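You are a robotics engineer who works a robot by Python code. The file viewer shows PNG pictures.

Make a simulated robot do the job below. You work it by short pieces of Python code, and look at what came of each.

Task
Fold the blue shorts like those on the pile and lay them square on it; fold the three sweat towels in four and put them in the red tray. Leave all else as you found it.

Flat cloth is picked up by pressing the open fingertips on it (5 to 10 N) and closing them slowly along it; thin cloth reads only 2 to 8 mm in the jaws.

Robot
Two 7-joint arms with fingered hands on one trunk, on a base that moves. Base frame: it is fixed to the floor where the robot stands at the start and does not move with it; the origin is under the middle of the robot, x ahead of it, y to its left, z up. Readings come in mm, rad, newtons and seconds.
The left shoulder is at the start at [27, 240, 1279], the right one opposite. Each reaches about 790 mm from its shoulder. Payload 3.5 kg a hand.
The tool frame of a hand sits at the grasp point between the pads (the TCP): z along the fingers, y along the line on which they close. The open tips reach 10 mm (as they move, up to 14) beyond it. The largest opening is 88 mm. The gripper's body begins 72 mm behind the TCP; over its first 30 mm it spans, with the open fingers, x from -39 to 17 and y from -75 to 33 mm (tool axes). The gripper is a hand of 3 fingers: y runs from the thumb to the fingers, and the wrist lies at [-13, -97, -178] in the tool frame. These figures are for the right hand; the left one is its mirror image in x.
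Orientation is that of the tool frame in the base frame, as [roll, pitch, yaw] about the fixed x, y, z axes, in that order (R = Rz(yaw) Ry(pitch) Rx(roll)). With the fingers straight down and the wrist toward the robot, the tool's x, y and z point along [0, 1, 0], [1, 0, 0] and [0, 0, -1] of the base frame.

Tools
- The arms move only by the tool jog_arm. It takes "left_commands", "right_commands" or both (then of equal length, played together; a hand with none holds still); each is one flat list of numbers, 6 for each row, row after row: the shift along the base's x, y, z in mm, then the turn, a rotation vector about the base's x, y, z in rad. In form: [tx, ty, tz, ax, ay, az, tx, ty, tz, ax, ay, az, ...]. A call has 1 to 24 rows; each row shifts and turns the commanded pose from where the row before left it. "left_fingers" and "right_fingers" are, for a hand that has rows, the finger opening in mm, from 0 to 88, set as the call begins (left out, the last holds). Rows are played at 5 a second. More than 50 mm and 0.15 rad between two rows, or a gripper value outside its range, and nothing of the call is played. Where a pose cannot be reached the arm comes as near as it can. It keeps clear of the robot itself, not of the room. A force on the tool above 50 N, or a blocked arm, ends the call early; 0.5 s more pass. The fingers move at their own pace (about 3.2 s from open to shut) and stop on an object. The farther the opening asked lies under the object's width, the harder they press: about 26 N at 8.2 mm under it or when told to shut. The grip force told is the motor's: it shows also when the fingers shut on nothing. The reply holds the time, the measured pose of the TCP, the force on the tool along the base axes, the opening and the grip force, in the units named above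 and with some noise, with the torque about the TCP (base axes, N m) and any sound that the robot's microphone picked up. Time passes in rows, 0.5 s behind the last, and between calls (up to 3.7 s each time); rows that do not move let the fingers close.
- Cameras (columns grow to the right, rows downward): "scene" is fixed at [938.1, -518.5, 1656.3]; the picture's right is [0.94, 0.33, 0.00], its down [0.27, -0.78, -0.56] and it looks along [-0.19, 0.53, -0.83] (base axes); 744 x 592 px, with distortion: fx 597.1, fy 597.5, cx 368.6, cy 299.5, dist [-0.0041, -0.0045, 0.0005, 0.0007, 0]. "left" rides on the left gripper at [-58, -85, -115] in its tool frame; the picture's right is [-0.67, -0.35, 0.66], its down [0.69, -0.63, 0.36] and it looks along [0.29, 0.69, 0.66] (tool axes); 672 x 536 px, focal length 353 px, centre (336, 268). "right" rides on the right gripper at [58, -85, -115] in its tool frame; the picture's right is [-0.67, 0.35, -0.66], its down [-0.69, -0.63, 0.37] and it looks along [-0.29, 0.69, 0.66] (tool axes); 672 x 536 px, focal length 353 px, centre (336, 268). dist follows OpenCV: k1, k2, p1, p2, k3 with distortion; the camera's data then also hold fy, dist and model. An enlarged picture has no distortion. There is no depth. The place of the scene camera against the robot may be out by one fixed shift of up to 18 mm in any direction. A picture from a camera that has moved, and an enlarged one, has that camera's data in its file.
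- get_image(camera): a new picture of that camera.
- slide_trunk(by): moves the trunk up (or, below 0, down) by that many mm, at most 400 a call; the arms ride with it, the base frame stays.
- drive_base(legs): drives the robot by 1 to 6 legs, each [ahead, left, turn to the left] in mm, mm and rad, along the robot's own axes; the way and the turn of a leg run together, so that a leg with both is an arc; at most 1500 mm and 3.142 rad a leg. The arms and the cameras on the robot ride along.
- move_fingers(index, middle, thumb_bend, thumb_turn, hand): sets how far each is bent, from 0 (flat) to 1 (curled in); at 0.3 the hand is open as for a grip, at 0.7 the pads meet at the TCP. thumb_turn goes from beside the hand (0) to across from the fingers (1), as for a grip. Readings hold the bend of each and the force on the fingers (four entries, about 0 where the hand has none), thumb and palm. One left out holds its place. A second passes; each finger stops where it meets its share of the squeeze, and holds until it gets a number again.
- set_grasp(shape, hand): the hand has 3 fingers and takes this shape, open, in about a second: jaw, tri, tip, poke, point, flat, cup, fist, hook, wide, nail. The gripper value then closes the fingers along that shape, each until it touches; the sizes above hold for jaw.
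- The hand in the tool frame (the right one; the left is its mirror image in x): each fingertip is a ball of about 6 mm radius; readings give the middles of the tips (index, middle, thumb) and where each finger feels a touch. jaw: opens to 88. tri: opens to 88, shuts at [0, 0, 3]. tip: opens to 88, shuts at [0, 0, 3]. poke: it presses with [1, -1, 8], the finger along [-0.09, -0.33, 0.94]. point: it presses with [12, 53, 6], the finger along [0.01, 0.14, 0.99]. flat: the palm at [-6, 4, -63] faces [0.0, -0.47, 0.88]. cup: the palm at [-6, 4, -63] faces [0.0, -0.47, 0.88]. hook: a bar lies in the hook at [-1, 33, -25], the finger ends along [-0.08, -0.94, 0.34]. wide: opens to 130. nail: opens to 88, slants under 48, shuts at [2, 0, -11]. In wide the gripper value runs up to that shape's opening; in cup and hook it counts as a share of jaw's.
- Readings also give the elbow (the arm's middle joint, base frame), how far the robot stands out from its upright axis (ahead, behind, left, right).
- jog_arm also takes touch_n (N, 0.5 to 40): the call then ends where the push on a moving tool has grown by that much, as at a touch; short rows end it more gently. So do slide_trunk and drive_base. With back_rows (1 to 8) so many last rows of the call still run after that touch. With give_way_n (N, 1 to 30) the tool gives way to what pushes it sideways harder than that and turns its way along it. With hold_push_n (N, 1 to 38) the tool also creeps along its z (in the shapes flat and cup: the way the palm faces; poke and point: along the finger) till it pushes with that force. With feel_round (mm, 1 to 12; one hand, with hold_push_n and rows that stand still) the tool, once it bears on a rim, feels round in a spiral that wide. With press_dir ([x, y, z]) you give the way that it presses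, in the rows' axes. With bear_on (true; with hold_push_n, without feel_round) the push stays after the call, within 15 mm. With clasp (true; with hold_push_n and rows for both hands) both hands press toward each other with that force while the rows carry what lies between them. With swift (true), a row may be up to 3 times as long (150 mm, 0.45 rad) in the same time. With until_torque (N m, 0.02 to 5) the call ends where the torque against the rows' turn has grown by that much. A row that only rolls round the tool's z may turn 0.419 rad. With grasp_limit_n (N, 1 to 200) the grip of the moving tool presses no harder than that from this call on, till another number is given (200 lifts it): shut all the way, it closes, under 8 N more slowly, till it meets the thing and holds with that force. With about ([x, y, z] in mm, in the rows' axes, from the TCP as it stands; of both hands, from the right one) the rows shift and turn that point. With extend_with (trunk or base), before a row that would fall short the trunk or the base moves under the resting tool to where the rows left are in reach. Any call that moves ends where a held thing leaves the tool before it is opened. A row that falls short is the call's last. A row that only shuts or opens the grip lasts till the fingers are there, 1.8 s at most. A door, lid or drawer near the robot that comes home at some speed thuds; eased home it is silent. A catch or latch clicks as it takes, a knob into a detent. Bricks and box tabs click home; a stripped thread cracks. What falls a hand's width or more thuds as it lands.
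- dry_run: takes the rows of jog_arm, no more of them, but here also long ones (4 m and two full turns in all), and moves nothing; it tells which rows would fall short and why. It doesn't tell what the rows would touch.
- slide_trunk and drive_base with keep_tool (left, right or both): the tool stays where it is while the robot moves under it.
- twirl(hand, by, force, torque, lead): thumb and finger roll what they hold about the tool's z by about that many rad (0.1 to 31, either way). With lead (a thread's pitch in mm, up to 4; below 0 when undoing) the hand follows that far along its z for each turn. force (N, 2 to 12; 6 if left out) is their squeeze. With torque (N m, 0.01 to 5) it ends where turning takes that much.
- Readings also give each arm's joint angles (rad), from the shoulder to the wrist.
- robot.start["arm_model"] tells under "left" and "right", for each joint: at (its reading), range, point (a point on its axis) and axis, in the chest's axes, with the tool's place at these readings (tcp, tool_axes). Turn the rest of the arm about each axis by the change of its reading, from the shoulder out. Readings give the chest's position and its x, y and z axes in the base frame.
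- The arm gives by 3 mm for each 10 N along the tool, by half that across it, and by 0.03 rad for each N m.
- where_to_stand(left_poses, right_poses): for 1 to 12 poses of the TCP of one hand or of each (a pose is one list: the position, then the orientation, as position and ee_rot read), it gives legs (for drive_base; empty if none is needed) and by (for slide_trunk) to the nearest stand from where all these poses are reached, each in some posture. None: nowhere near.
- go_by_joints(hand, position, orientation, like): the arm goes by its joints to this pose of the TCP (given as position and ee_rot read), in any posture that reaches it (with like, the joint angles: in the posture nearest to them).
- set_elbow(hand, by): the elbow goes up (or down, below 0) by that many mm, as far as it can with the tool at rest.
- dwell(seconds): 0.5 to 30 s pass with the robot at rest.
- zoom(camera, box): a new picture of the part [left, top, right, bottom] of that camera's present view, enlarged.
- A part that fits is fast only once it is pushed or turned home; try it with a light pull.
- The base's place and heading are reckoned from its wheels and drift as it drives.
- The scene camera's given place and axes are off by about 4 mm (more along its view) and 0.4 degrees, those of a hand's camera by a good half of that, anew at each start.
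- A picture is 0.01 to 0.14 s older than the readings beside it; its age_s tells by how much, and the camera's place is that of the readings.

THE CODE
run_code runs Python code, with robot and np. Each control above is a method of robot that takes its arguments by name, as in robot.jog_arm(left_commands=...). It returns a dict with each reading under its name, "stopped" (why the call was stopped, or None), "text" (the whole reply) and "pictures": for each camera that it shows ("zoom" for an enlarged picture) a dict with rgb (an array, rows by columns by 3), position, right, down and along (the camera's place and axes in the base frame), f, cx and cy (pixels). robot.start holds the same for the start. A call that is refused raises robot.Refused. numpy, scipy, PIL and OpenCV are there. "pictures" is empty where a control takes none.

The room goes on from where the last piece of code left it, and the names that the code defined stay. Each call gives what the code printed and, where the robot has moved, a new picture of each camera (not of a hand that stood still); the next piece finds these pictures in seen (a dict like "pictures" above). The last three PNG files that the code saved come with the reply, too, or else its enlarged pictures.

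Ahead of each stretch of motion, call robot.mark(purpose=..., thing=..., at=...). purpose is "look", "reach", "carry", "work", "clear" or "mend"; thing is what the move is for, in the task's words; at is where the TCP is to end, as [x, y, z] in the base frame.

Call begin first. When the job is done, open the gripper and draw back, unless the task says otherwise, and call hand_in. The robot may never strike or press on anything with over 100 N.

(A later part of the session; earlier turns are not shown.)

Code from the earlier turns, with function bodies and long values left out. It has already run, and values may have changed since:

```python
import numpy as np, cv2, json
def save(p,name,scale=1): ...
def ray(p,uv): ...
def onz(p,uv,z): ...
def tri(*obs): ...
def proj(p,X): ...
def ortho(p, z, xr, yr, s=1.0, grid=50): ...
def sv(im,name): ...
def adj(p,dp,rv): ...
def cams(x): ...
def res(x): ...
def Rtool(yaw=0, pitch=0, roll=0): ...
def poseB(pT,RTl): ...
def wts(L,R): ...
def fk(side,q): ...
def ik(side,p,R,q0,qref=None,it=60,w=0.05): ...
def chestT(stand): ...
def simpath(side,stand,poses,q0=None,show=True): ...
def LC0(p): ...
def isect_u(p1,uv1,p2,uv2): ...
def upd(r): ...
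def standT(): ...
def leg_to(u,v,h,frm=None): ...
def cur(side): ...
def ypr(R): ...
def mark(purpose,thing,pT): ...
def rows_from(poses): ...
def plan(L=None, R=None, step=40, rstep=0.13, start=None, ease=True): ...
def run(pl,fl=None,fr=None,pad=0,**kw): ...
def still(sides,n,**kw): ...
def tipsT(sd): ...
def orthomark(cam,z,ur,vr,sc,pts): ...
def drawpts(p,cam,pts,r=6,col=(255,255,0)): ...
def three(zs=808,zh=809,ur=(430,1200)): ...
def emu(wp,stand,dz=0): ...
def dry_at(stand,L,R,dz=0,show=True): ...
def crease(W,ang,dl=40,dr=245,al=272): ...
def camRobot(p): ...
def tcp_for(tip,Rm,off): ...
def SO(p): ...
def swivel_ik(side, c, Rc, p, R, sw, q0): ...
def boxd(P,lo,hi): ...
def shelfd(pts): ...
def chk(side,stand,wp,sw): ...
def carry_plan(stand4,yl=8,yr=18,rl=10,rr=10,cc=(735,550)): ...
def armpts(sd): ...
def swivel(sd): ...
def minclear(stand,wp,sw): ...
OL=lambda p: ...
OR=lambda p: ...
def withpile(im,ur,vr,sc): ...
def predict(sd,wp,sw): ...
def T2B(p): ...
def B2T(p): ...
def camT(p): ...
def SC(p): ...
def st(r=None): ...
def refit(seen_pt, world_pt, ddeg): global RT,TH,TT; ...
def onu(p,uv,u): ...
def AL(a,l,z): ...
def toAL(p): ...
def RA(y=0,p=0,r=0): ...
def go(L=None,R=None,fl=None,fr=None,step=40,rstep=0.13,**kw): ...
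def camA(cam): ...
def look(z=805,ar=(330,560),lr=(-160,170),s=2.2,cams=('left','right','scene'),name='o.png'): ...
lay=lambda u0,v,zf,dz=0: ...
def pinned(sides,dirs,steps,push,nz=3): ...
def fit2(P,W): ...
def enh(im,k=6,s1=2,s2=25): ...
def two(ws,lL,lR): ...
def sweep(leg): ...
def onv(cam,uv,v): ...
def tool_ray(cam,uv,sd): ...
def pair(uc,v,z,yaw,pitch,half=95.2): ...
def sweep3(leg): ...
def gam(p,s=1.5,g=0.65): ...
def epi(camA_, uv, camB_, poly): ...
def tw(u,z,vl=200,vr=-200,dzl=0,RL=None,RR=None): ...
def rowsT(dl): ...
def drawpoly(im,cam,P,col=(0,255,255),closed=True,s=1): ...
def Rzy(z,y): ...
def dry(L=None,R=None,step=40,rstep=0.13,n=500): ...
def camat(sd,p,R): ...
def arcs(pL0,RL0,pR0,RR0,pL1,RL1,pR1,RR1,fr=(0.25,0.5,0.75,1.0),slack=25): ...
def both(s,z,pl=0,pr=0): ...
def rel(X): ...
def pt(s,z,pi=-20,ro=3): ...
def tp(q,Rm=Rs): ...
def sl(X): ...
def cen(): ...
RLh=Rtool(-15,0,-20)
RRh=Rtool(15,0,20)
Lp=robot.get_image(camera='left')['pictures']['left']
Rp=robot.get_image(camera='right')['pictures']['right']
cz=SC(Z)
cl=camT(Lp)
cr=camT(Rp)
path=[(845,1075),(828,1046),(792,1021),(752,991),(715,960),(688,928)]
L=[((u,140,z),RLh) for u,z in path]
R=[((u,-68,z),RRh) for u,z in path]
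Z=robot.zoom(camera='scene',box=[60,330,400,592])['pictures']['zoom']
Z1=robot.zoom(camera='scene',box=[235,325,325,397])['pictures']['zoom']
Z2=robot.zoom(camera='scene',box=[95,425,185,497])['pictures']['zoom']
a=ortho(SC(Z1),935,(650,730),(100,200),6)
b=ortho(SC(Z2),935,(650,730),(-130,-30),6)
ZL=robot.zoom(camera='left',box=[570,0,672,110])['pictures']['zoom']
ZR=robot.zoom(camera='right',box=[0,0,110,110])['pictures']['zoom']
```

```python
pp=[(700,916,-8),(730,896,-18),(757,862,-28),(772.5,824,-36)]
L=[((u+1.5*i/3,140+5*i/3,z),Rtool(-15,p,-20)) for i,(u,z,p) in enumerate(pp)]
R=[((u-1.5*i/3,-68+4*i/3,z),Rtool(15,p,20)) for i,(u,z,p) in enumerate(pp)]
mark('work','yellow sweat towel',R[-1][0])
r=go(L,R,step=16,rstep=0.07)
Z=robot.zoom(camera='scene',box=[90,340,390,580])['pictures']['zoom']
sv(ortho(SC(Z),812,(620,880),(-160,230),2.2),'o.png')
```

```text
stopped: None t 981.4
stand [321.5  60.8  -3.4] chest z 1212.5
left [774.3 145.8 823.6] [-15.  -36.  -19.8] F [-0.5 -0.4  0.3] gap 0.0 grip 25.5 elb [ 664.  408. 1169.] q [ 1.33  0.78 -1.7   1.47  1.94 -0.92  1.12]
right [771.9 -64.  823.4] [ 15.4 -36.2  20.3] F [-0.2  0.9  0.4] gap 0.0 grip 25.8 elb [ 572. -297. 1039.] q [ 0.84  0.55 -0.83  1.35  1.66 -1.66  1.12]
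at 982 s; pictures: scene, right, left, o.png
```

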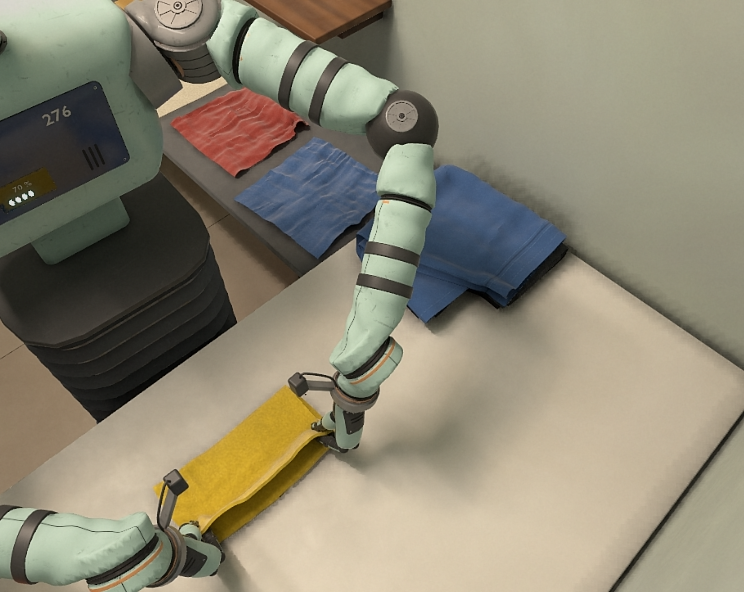

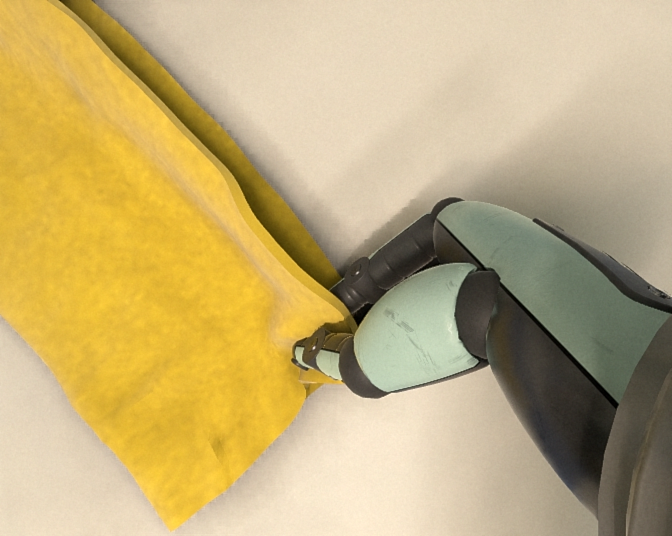

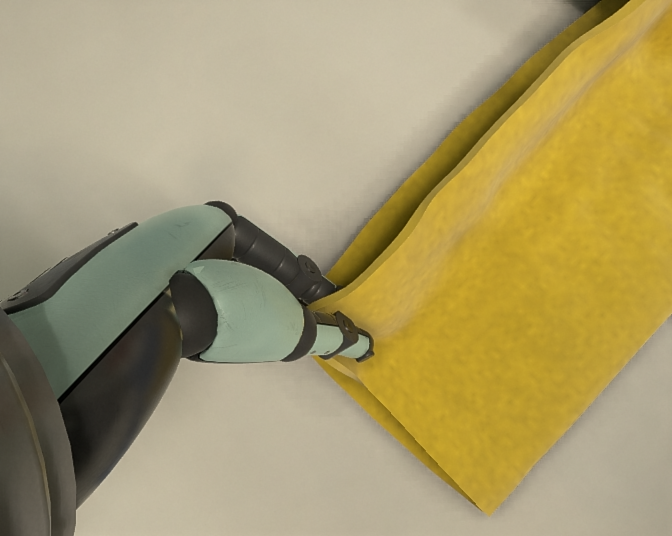

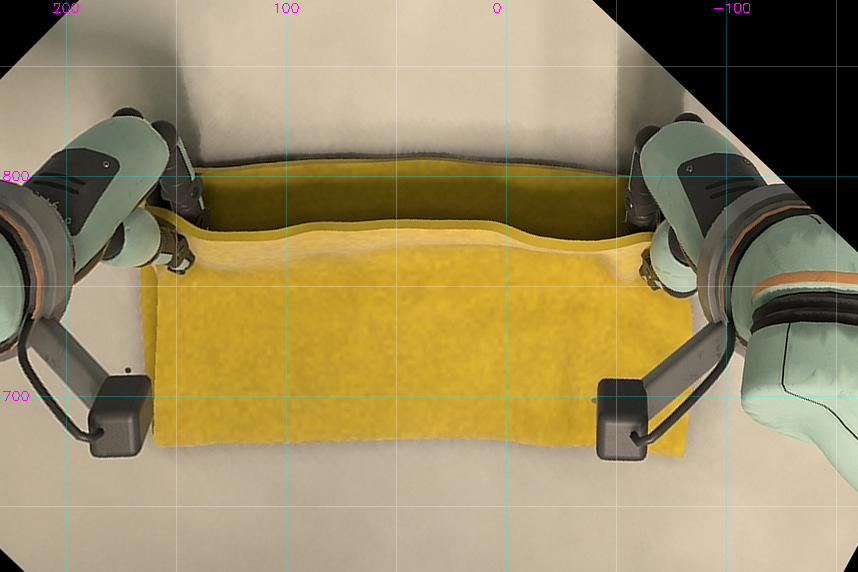

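```python
mark('clear','yellow sweat towel',(800,-115,900))
r=upd(robot.jog_arm(left_commands=rowsT([[1,0.6,1.5,0,0,0]]*5),right_commands=rowsT([[1,0,1.5,0,0,0]]*5),left_fingers=32,right_fingers=32));print(r['stopped'])
L=[((800,172,842),Rtool(-15,-34,-20)),((808,205,875),Rtool(-15,-26,-20)),((790,265,950),Rtool(-25,-10,-15))]
R=[((797,-91,842),Rtool(15,-34,20)),((805,-118,872),Rtool(18,-26,18)),((785,-120,925),Rtool(35,-12,10))]
r=go(L,R,step=28,rstep=0.12)
Z=robot.zoom(camera='scene',box=[90,340,390,580])['pictures']['zoom']
sv(ortho(SC(Z),812,(620,880),(-160,230),2.2),'o.png')
```

```text
None
stopped: None t 985.1
stand [321.4  60.7  -3.4] chest z 1213.5
left [790.1 265.2 950.2] [-24.7 -10.2 -14.9] F [-0.1 -0.2  1.4] gap 34.5 grip 0.1 elb [ 570.  534. 1254.] q [ 1.37  1.38 -1.59  1.95  1.68 -0.72  0.82]
right [ 785.7 -120.4  924.4] [ 35.  -11.9   9.7] F [-0.3  0.5 -0.3] gap 32.5 grip 0.1 elb [ 539. -366. 1065.] q [ 0.76  0.8  -0.63  1.78  1.6  -1.6   0.7 ]
at 985 s; pictures: scene, right, left, o.png
```

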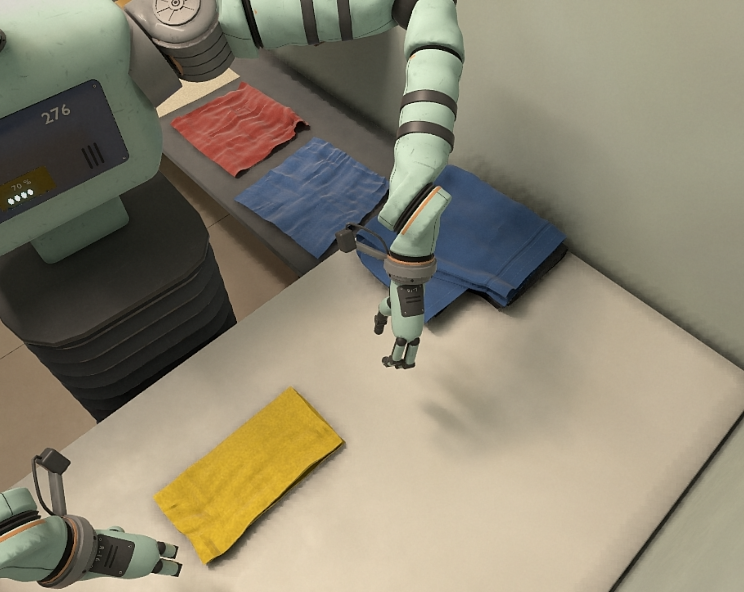

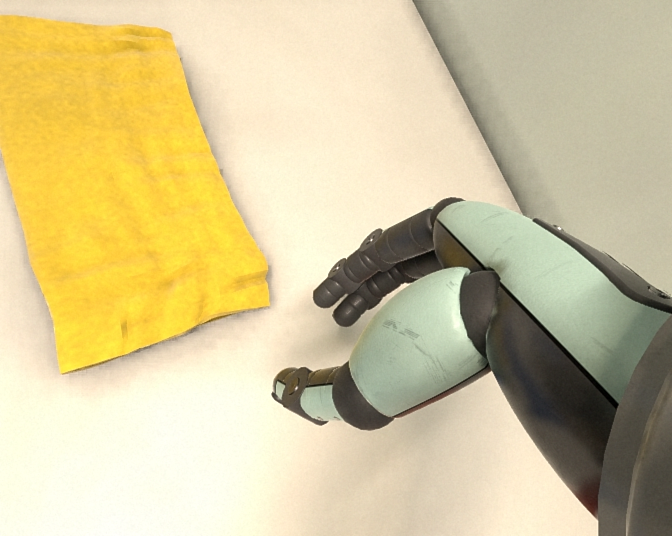

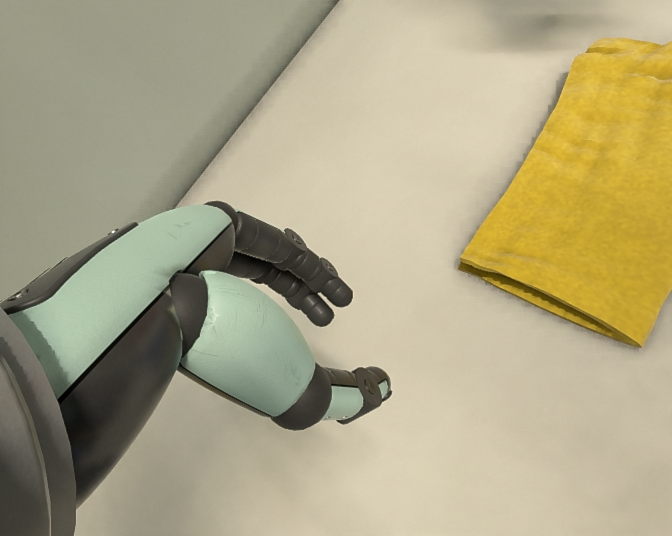

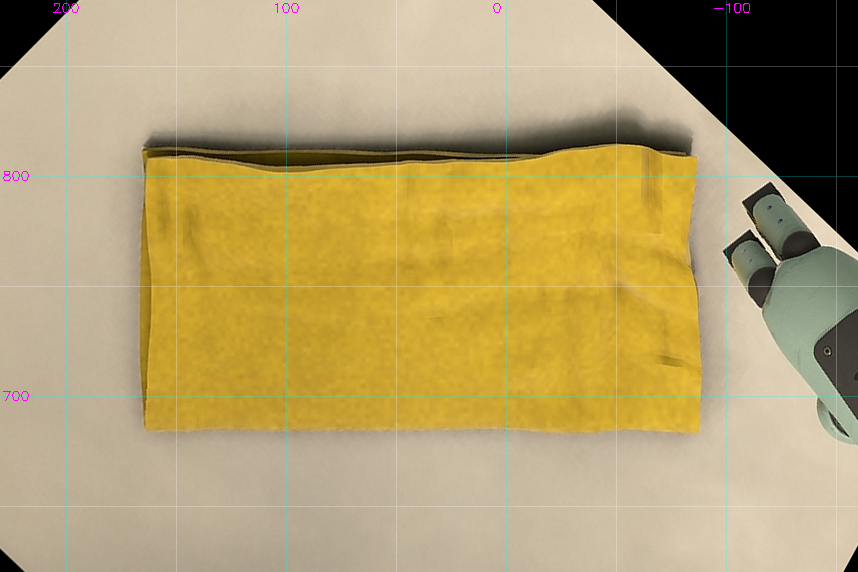

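```python
Ry=Rtool(90,0,0)
mark('reach','yellow sweat towel',(753,38.5,821))
r=go(None,[((765,-30,905),Rtool(68,-4,3)),((753,38.5,862),Ry),((753,38.5,822),Ry)],fr=56,step=28,rstep=0.13)
print(tipsT('right'))
Z=robot.zoom(camera='scene',box=[90,340,390,580])['pictures']['zoom']
sv(ortho(SC(Z),812,(620,880),(-160,230),2.2),'o.png')
```

```text
stopped: None t 987.9
stand [321.5  60.8  -3.4] chest z 1213.1
left [789.9 265.8 950.2] [-24.8 -10.2 -15. ] F [-0.  -0.4 -0.1] gap 34.5 grip 0.1 elb [ 571.  535. 1254.] q [ 1.37  1.38 -1.59  1.95  1.68 -0.72  0.82]
right [752.4  39.6 822.1] [90.  -0.1  0.4] F [-1.2  1.2  0.8] gap 55.7 grip 0.1 elb [ 550. -249.  995.] q [ 0.72  0.35 -0.75  1.46  1.58 -1.45 -0.42]
[[747.77068285  73.94724366 817.77752462]
 [761.38144946  73.7428611  819.28260269]
 [751.7429158    5.74673191 818.75811793]]
at 988 s; pictures: scene, right, o.png
```

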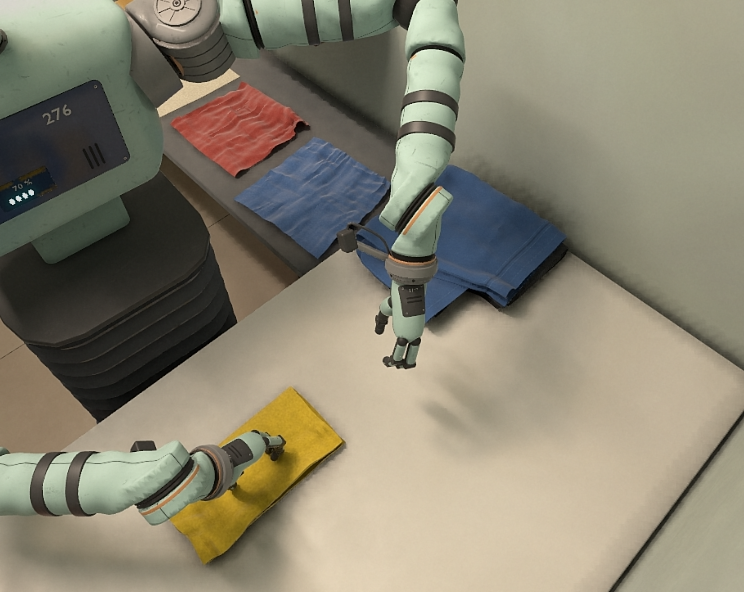

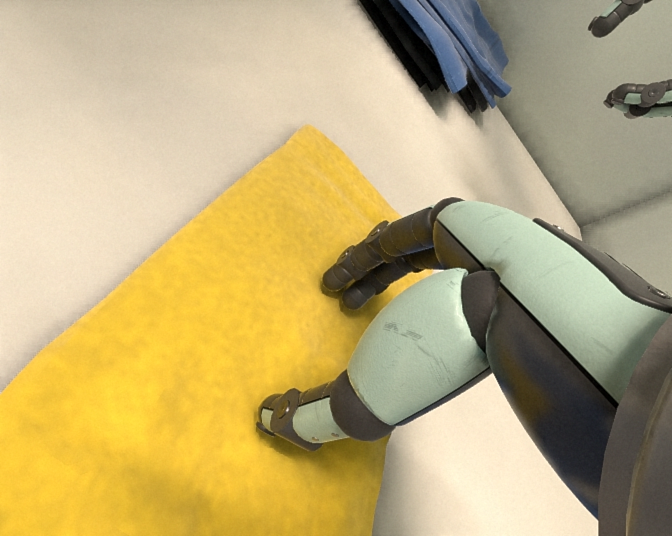

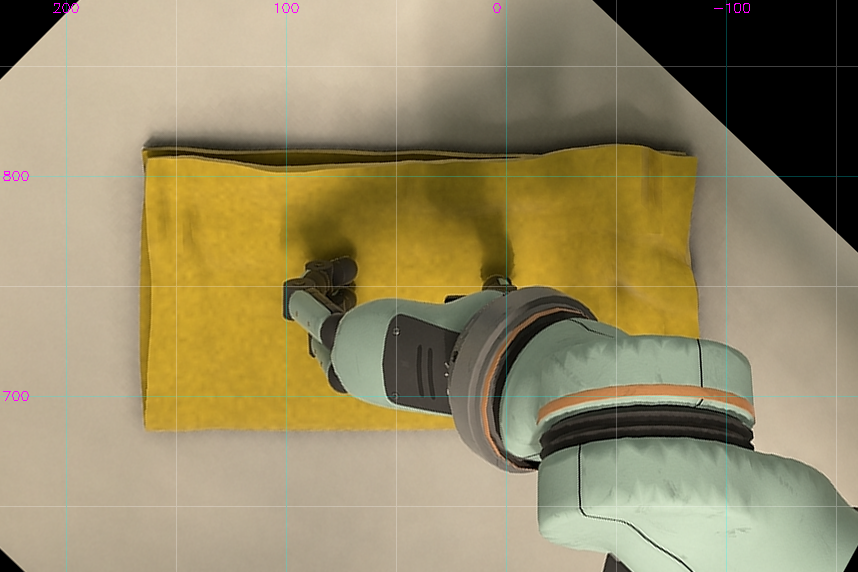

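```python
mark('work','yellow sweat towel',(753,38.5,815))
r=still(['right'],5,hold_push_n=8);print(r['stopped'],cur('right')[0].round(1),r['right_finger_gap'],r['right_ft_force'])
r=still(['right'],13,hold_push_n=8,right_fingers=0,grasp_limit_n=200);st(r)
Z=robot.zoom(camera='scene',box=[130,370,370,570])['pictures']['zoom'];sv(Z['rgb'],'z.png')
```

```text
None [752.   39.4 816.5] 56.0 [-0.4, 0.5, 4.8]
stopped: None t 994.6
stand [321.5  60.8  -3.4] chest z 1213.2
left [789.4 265.9 950.1] [-24.8 -10.2 -15. ] F [-0.1 -0.5  0.3] gap 34.5 grip 0.0 elb [ 571.  535. 1254.] q [ 1.37  1.38 -1.59  1.95  1.68 -0.72  0.82]
right [752.5  39.5 816.2] [89.9  0.   0.3] F [-0.1  2.1  7.4] gap 0.0 grip 25.7 elb [ 548. -248.  993.] q [ 0.71  0.35 -0.75  1.44  1.57 -1.43 -0.44]
at 995 s; pictures: scene, right, z.png
```

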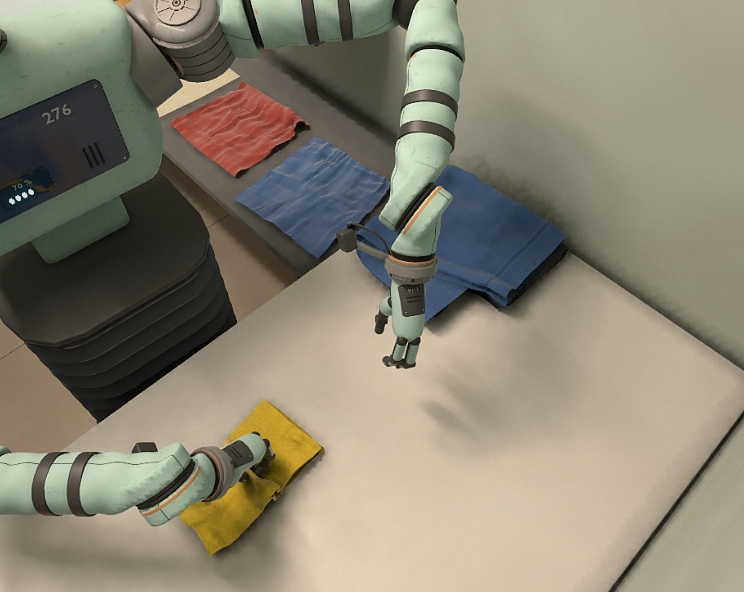

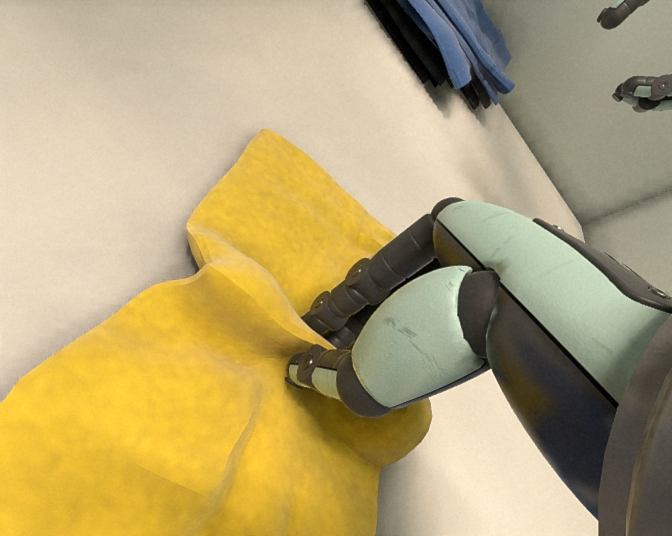

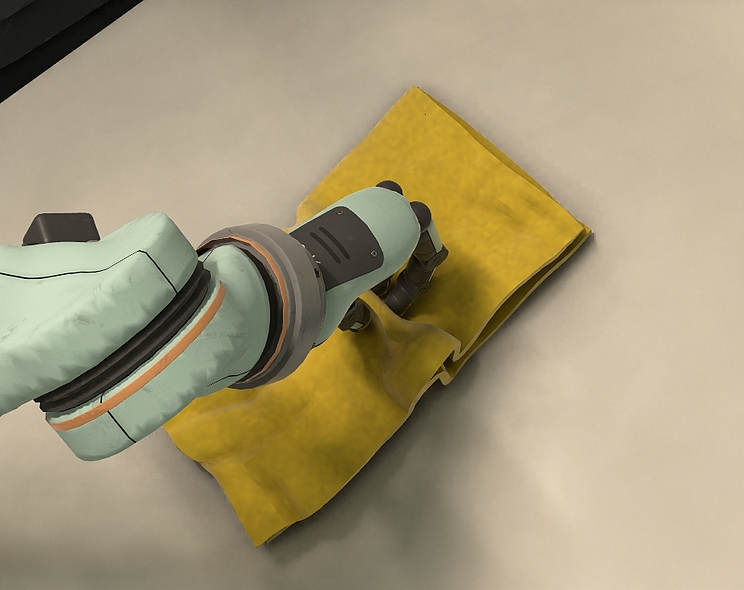

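```python
sv(ortho(SC(Z),812,(620,880),(-160,230),2.2),'o.png')
```

```text
at 995 s; pictures: o.png
```

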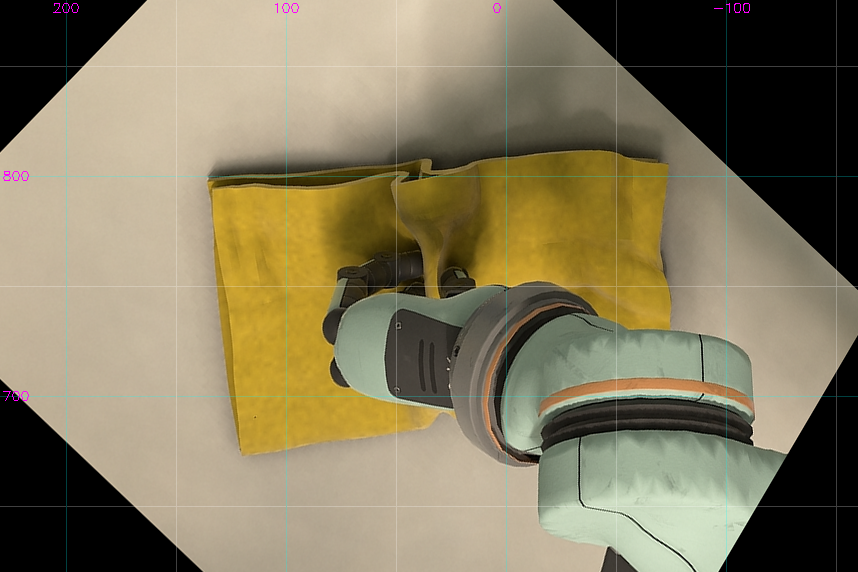

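```python
mark('work','yellow sweat towel',(790,-40,1000))
r=go(None,[((752.5,37,870),Rtool(90,0,0)),((754,34,935),Rtool(88,0,0)),((775,-10,990),Rtool(60,3,0))],step=18,rstep=0.09)
Z=robot.zoom(camera='scene',box=[110,380,370,592])['pictures']['zoom'];sv(Z['rgb'],'z.png')
Lp=robot.get_image(camera='left')['pictures']['left'];sv(Lp['rgb'],'l0.png')
```

```text
stopped: None t 997.9
stand [321.5  60.8  -3.4] chest z 1213.0
left [789.8 265.5 950.1] [-24.8 -10.2 -15. ] F [ 0.3 -0.4 -0.5] gap 34.5 grip 0.0 elb [ 570.  534. 1254.] q [ 1.37  1.38 -1.59  1.96  1.68 -0.72  0.82]
right [775.  -10.1 986. ] [59.9  3.   0. ] F [-0.7  1.6  0. ] gap 0.0 grip 26.2 elb [ 570. -324. 1057.] q [ 0.84  0.64 -0.64  1.92  1.54 -1.53  0.43]
at 999 s; pictures: scene, right, z.png, l0.png
```

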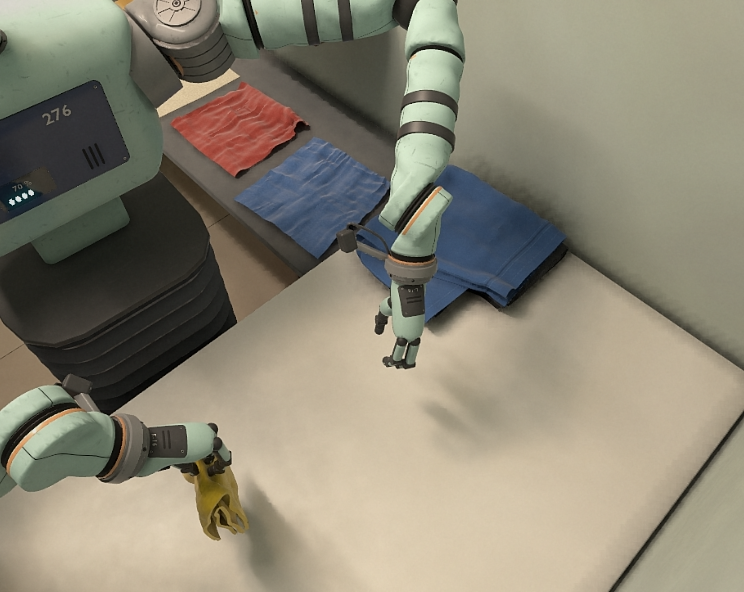

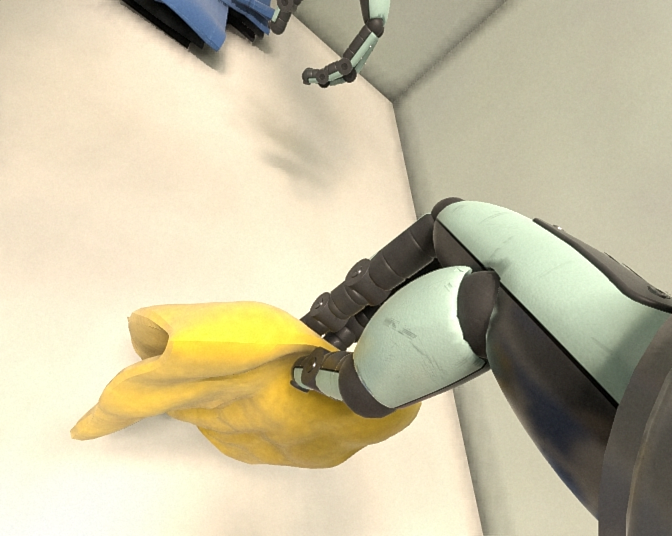

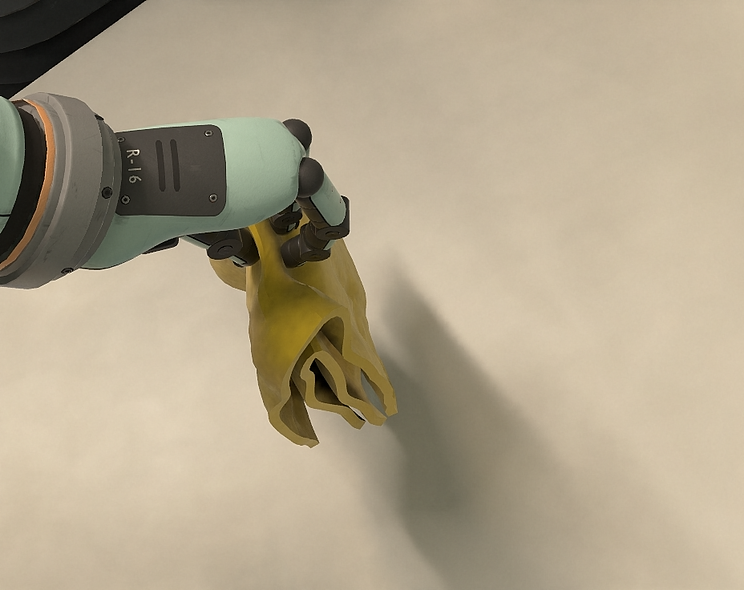

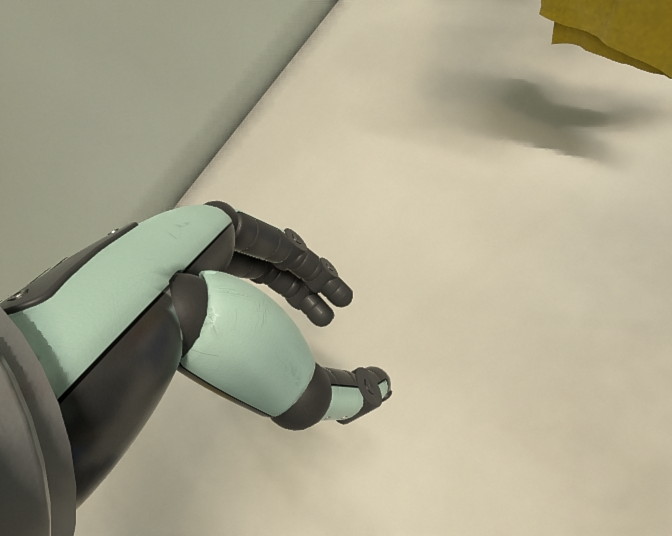

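```python
R=[((850,-170,1015),Rtool(32,10,0)),((915,-360,1015),Rtool(8,18,0)),((935,-462,1000),Rtool(0,22,0))]
L=[((770,240,1000),Rtool(-45,0,-10)),((735,195,1040),Rtool(-70,14,-3)),((715,170,1050),Rtool(-82,22,0))]
dry(L,R,n=300)
pth=[(935,965,22),(915,942,22),(870,935,24),(820,925,26),(760,910,28),(700,890,30)]
dry(L+[L[-1]]*6,R+[((u,-462,z),Rtool(0,p,0)) for u,z,p in pth],n=300)
```

```text
14 every row is in reach
left fingertips at the last pose, as now bent (base frame): [[694.0, -212.0, 1056.0], [707.0, -215.0, 1056.0], [712.0, -173.0, 1040.0]]
right fingertips at the last pose, as now bent (base frame): [[621.0, -852.0, 997.0], [616.0, -866.0, 997.0], [604.0, -853.0, 993.0]]
21 every row is in reach
left fingertips at the last pose, as now bent (base frame): [[694.0, -212.0, 1056.0], [707.0, -215.0, 1056.0], [712.0, -173.0, 1040.0]]
right fingertips at the last pose, as now bent (base frame): [[411.0, -746.0, 888.0], [407.0, -761.0, 888.0], [395.0, -748.0, 881.0]]
at 999 s; pictures: scene
```

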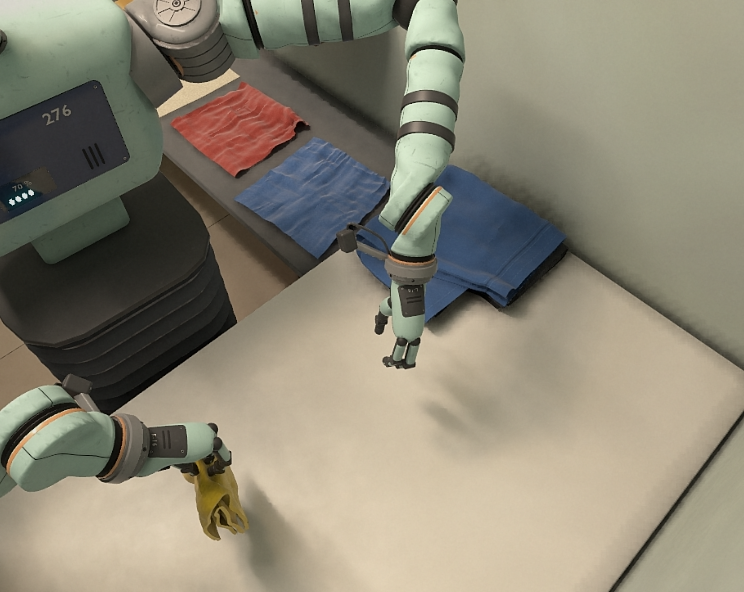

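```python
try:
    sw=swivel('right');print(sw)
except Exception as e: print(e)
wp=R+[((u,-462,z),Rtool(0,p,0)) for u,z,p in pth]
for s in ([sw] if np.isscalar(sw) else [60]): predict('right',[(np.array(p,float),Rm) for p,Rm in wp],s)
```

```text
54.18683391974044
right [ 850. -170. 1015.] e 0 sw 54 E [ 521. -387. 1069.] W [ 750. -248. 1173.] shelf 745
right [ 915. -360. 1015.] e 0 sw 54 E [ 493. -415. 1085.] W [ 771. -393. 1154.] shelf 745
right [ 935. -462. 1000.] e 0 sw 54 E [ 499. -418. 1096.] W [ 779. -475. 1129.] shelf 745
right [ 935. -462.  965.] e 0 sw 54 E [ 499. -411. 1083.] W [ 779. -475. 1094.] shelf 745
right [ 915. -462.  942.] e 0 sw 54 E [ 478. -413. 1067.] W [ 759. -475. 1071.] shelf 745
right [ 870. -462.  935.] e 0 sw 54 E [ 427. -421. 1047.] W [ 709. -475. 1058.] shelf 745
right [ 820. -462.  925.] e 0 sw 54 E [ 373. -421. 1030.] W [ 655. -475. 1042.] shelf 744
right [ 760. -462.  910.] e 0 sw 54 E [ 311. -408. 1016.] W [ 591. -475. 1022.] shelf 744
right [ 700. -462.  890.] e 0 sw 54 E [ 255. -383. 1004.] W [ 527. -475.  996.] shelf 744
at 999 s; pictures: none, as the robot has not moved
```

```python
mark('carry','yellow sweat towel',(935,-462,1000))
r=go(L,R,step=34,rstep=0.12)
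ZL=robot.zoom(camera='left',box=[290,40,530,232])['pictures']['zoom'];sv(ZL['rgb'],'z.png')
```

```text
stopped: None t 1003.2
stand [321.5  60.8  -3.4] chest z 1213.3
left [ 714.7  169.3 1050. ] [-82.1  22.2   0.1] F [0.8 0.  0.5] gap 34.5 grip 0.0 elb [ 538.  558. 1231.] q [ 1.07  1.45 -1.1   2.19  2.37 -0.58 -0.7 ]
right [ 934.  -462.9  999.6] [ 0.3 22.  -0.1] F [-1.2  1.2 -0.5] gap 0.0 grip 26.4 elb [ 500. -408. 1081.] q [ 0.64  0.92 -0.05  1.17  1.31 -0.93  0.01]
at 1003 s; pictures: scene, right, left, z.png
```

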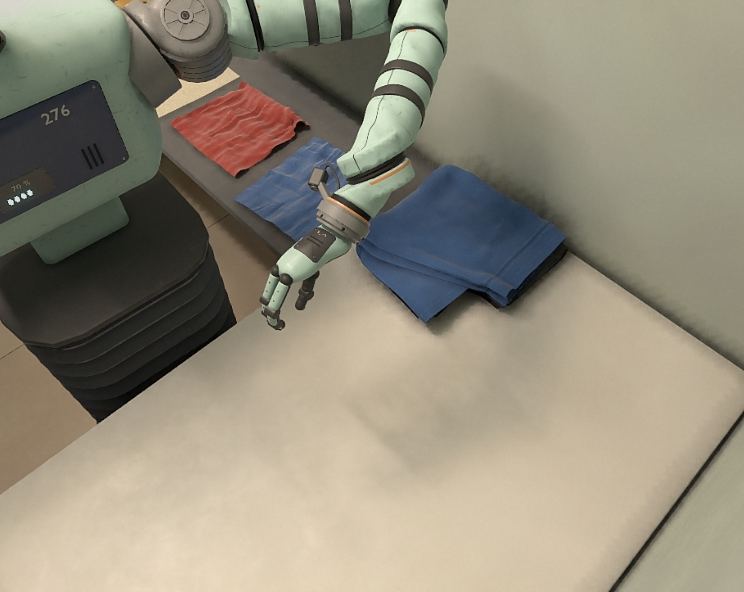

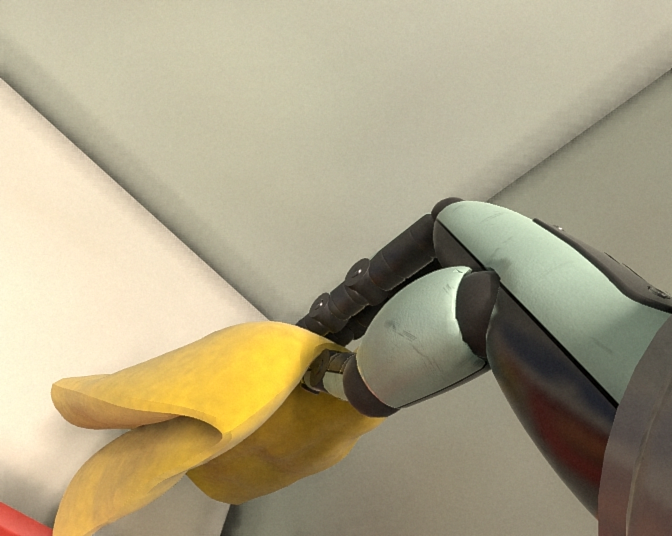

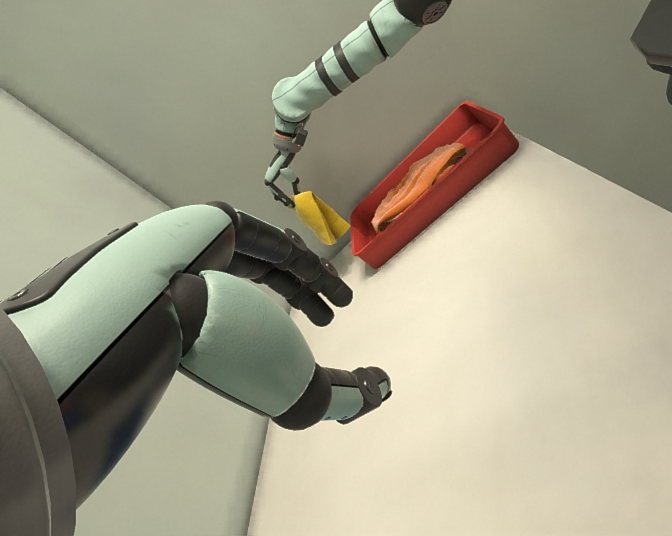

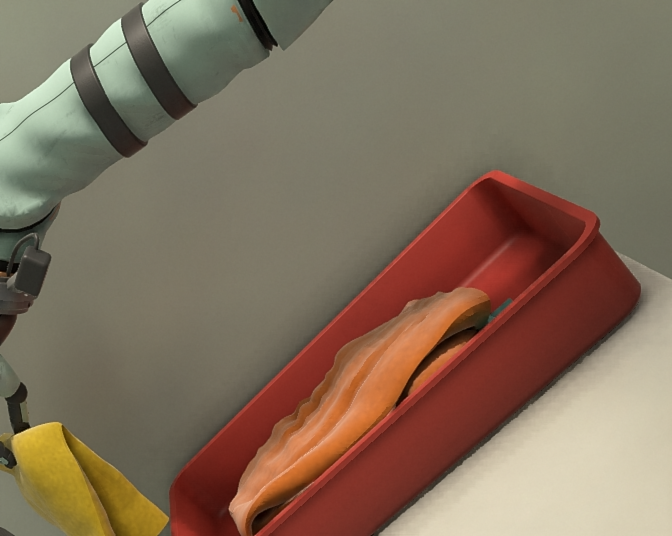

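```python
def sidev(p,v,ur,zr,s=2.5,grid=50):
    W=int((ur[1]-ur[0])*s);H=int((zr[1]-zr[0])*s)
    us=ur[1]-np.arange(W)/s;zs=zr[1]-np.arange(H)/s
    Zg,Ug=np.meshgrid(zs,us,indexing='ij');X=np.stack([Ug,np.full((H,W),v),Zg],-1)
    uv=proj(p,X).astype(np.float32);im=np.ascontiguousarray(cv2.remap(p['rgb'],uv[...,0],uv[...,1],cv2.INTER_CUBIC));ov=im.copy()
    for u in range(int(np.ceil(ur[0]/grid))*grid,int(ur[1])+1,grid): c=int((ur[1]-u)*s);cv2.line(ov,(c,0),(c,H),(0,255,255),1);
    for z in range(int(np.ceil(zr[0]/grid))*grid,int(zr[1])+1,grid): r_=int((zr[1]-z)*s);cv2.line(ov,(0,r_),(W,r_),(0,255,255),1)
    im=cv2.addWeighted(ov,0.25,im,0.75,0)
    for u in range(int(np.ceil(ur[0]/grid))*grid,int(ur[1])+1,grid): cv2.putText(im,str(u),(int((ur[1]-u)*s)-14,12),0,0.45,(255,0,255),1)
    for z in range(int(np.ceil(zr[0]/grid))*grid,int(zr[1])+1,grid): cv2.putText(im,str(z),(2,int((zr[1]-z)*s)+4),0,0.45,(255,0,255),1)
    return im
def lookL(v=-410,box=[270,80,530,288]):
    global ZL
    ZL=robot.zoom(camera='left',box=box)['pictures']['zoom'];sv(sidev(camT(ZL),v,(520,1010),(780,1040),2.4),'side.png')
lookL()
Rp=robot.get_image(camera='right')['pictures']['right'];sv(Rp['rgb'],'r0.png')
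```

```text
at 1003 s; pictures: side.png, r0.png
```

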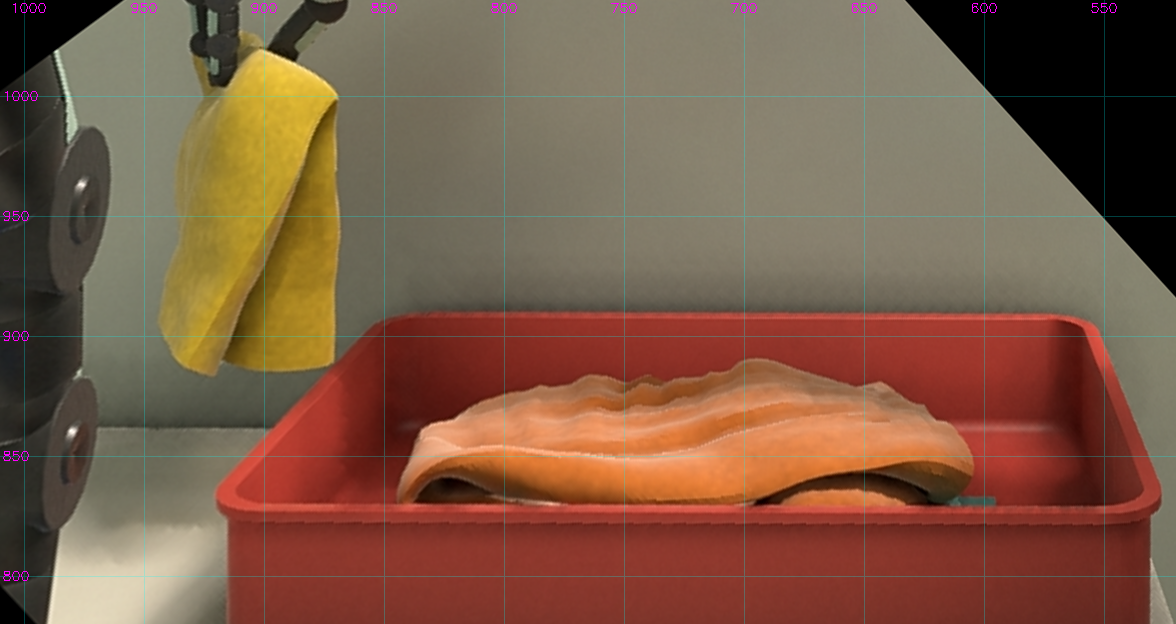

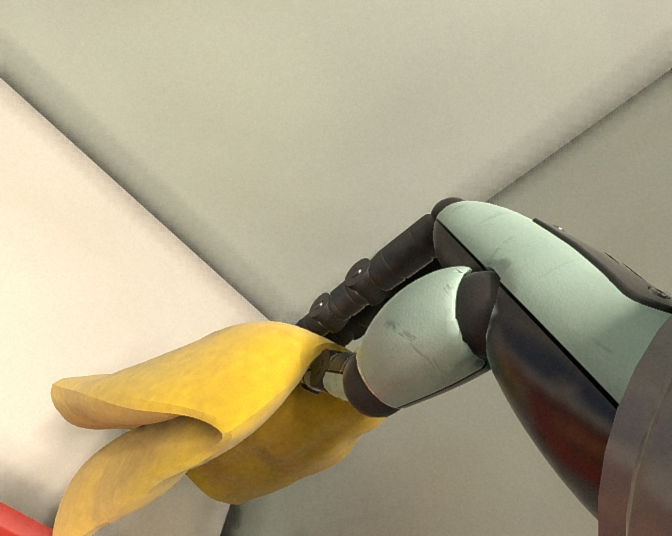

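```python
pth=[(968,985,26),(968,948,28),(925,942,28),(870,936,29),(815,920,30),(765,900,31),(730,887,32),(712,880,32)]
R=[((u,-462,z),Rtool(0,p,0)) for u,z,p in pth]
dry(None,R,step=20,n=200)
mark('carry','yellow sweat towel',(712,-462,880))
r=go(None,R,step=17,rstep=0.08)
lookL()
```

```text
19 every row is in reach
right fingertips at the last pose, as now bent (base frame): [[423.0, -751.0, 878.0], [421.0, -766.0, 878.0], [406.0, -757.0, 872.0]]
stopped: None t 1008.3
stand [321.5  60.8  -3.4] chest z 1212.9
left [ 714.8  169.3 1050. ] [-82.1  22.2   0.1] F [-0.4 -1.7  0.5] gap 34.5 grip 0.1 elb [ 540.  557. 1231.] q [ 1.07  1.44 -1.1   2.19  2.37 -0.58 -0.7 ]
right [ 711.9 -461.9  880.2] [-0.3 31.8 -0.1] F [-0.9  0.7  1.8] gap 0.0 grip 26.2 elb [ 259. -401. 1021.] q [-0.3   0.83  0.24  1.74  1.47 -0.39 -0.43]
at 1008 s; pictures: scene, right, side.png
```

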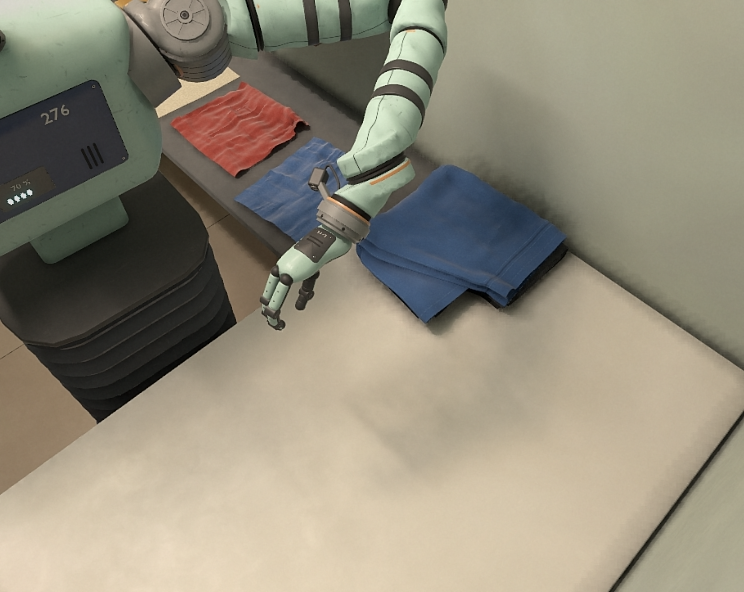

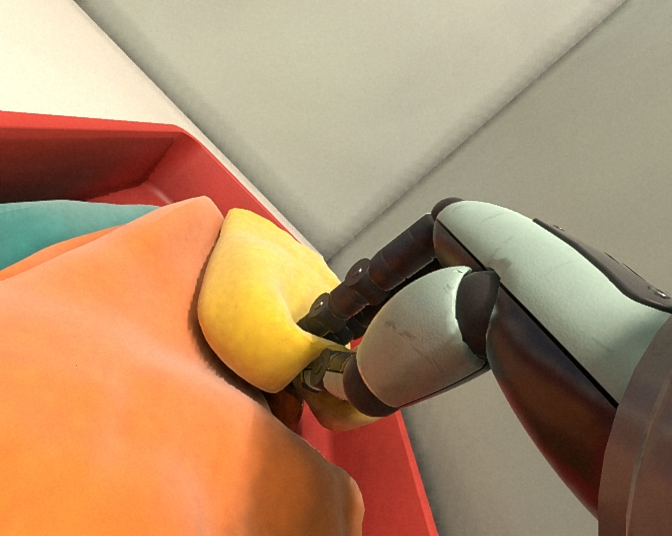

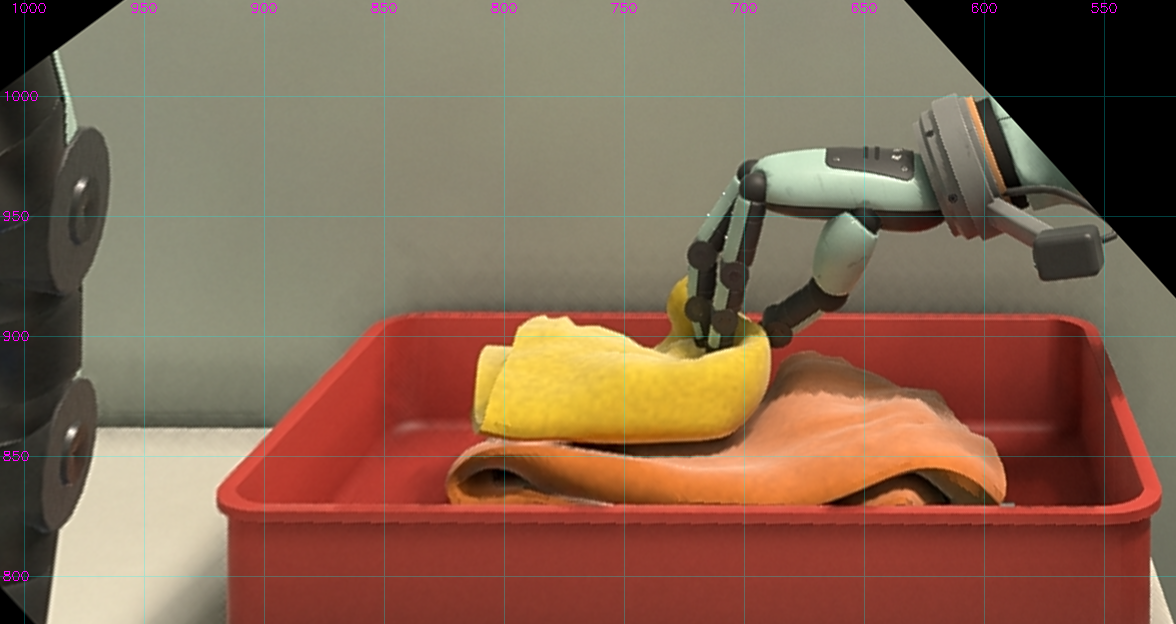

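```python
ZR=robot.zoom(camera='right',box=[140,180,440,450])['pictures']['zoom'];sv(ZR['rgb'],'z.png')
ZL2=robot.zoom(camera='left',box=[350,130,470,226])['pictures']['zoom'];sv(ZL2['rgb'],'z2.png')
print(ZR['rgb'].shape,camT(ZR)['position'].round(),camT(ZL2)['position'].round())
```

```text
(536, 672, 3) [ 579. -403.  933.] [ 639.  282. 1124.]
at 1008 s; pictures: z.png, z2.png
```

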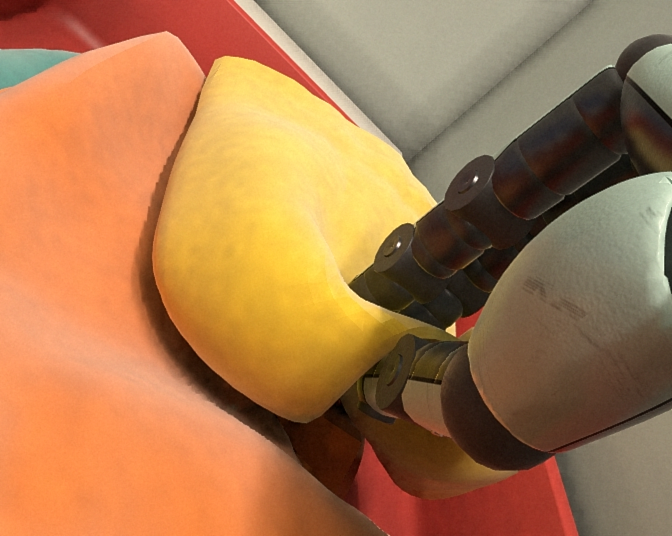

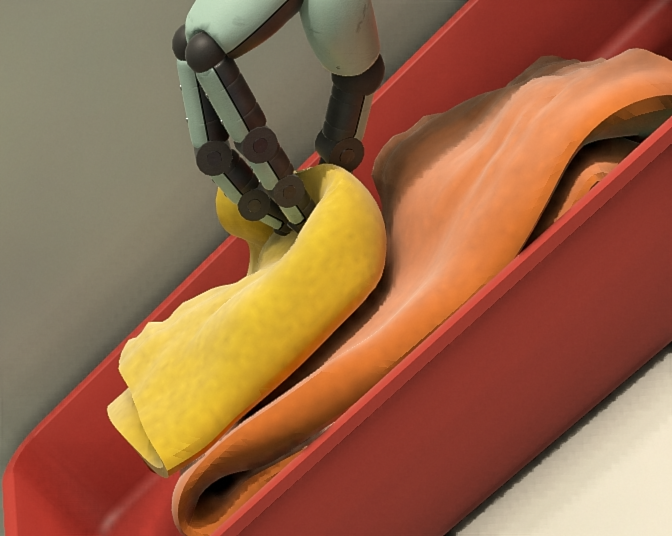

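```python
cr=camT(ZR);cl=camT(ZL2)
print('tail left',tri((cr,(215,58)),(cl,(167,472))))
print('orange far-left corner',tri((cr,(168,33)),(cl,(175,500))))
for uv in [(153,255),(175,330),(305,422),(440,497),(402,153),(275,66)]:
    print(uv,[onz(cr,uv,z).round() for z in (860,875,890)])
for uv in [(385,260),(340,168),(218,200),(120,360),(108,408),(150,322)]:
    print('L',uv,[onv(cl,uv,v).round() for v in (-430,-470,-520)])
```

```text
tail left (array([ 807.3, -398. ,  863.7]), [1.3, 1.3])
orange far-left corner (array([ 809. , -382.7,  858.8]), [1.8, 1.8])
(153, 255) [array([ 699., -417.,  860.]), array([ 674., -414.,  875.]), array([ 650., -411.,  890.])]
(175, 330) [array([ 685., -428.,  860.]), array([ 664., -422.,  875.]), array([ 642., -417.,  890.])]
(305, 422) [array([ 688., -458.,  860.]), array([ 666., -447.,  875.]), array([ 643., -436.,  890.])]
(440, 497) [array([ 698., -498.,  860.]), array([ 674., -478.,  875.]), array([ 649., -459.,  890.])]
(402, 153) [array([ 922., -492.,  860.]), array([ 852., -474.,  875.]), array([ 781., -456.,  890.])]
(275, 66) [array([ 864., -415.,  860.]), array([ 806., -412.,  875.]), array([ 747., -410.,  890.])]
L (385, 260) [array([ 703., -430.,  855.]), array([ 707., -470.,  840.]), array([ 711., -520.,  821.])]
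L (340, 168) [array([ 692., -430.,  892.]), array([ 695., -470.,  879.]), array([ 699., -520.,  863.])]
L (218, 200) [array([ 729., -430.,  916.]), array([ 734., -470.,  904.]), array([ 741., -520.,  889.])]
L (120, 360) [array([ 796., -430.,  899.]), array([ 805., -470.,  886.]), array([ 816., -520.,  870.])]
L (108, 408) [array([ 812., -430.,  888.]), array([ 822., -470.,  875.]), array([ 834., -520.,  859.])]
L (150, 322) [array([ 778., -430.,  901.]), array([ 786., -470.,  889.]), array([ 795., -520.,  873.])]
at 1008 s; pictures: none, as the robot has not moved
```

```python
mark('clear','yellow sweat towel',(680,-425,985))
r=upd(robot.jog_arm(right_commands=rowsT([[-0.5,-4,0,0,0,0],[-0.5,-4,0,0,0,0]])));print(r['stopped'])
r=upd(robot.jog_arm(right_commands=rowsT([[-1,0,1.5,0,0,0]]*5),right_fingers=28));print(r['stopped'])
r=go(None,[((692,-468,915),Rtool(0,28,0)),((684,-455,955),Rtool(0,8,0)),((690,-430,990),Rtool(0,-20,0))],step=22,rstep=0.12)
lookL()
Rp=robot.get_image(camera='right')['pictures']['right']
sv(ortho(camT(Rp),865,(540,900),(-580,-310),2.5),'o.png')
```

```text
None
None
stopped: None t 1013.3
stand [321.4  60.7  -3.4] chest z 1211.6
left [ 714.5  169.2 1050.2] [-82.1  22.2   0.1] F [ 0.  -1.   0.5] gap 34.5 grip 0.0 elb [ 538.  558. 1231.] q [ 1.07  1.45 -1.1   2.2   2.37 -0.58 -0.7 ]
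right [ 690.4 -430.3  990.2] [  0.1 -19.7   0.1] F [-0.6 -0.2 -0.3] gap 29.0 grip 0.0 elb [ 373. -481. 1216.] q [ 0.19  1.6  -0.18  1.81  1.91 -1.41  0.66]
at 1013 s; pictures: scene, right, side.png, o.png
```

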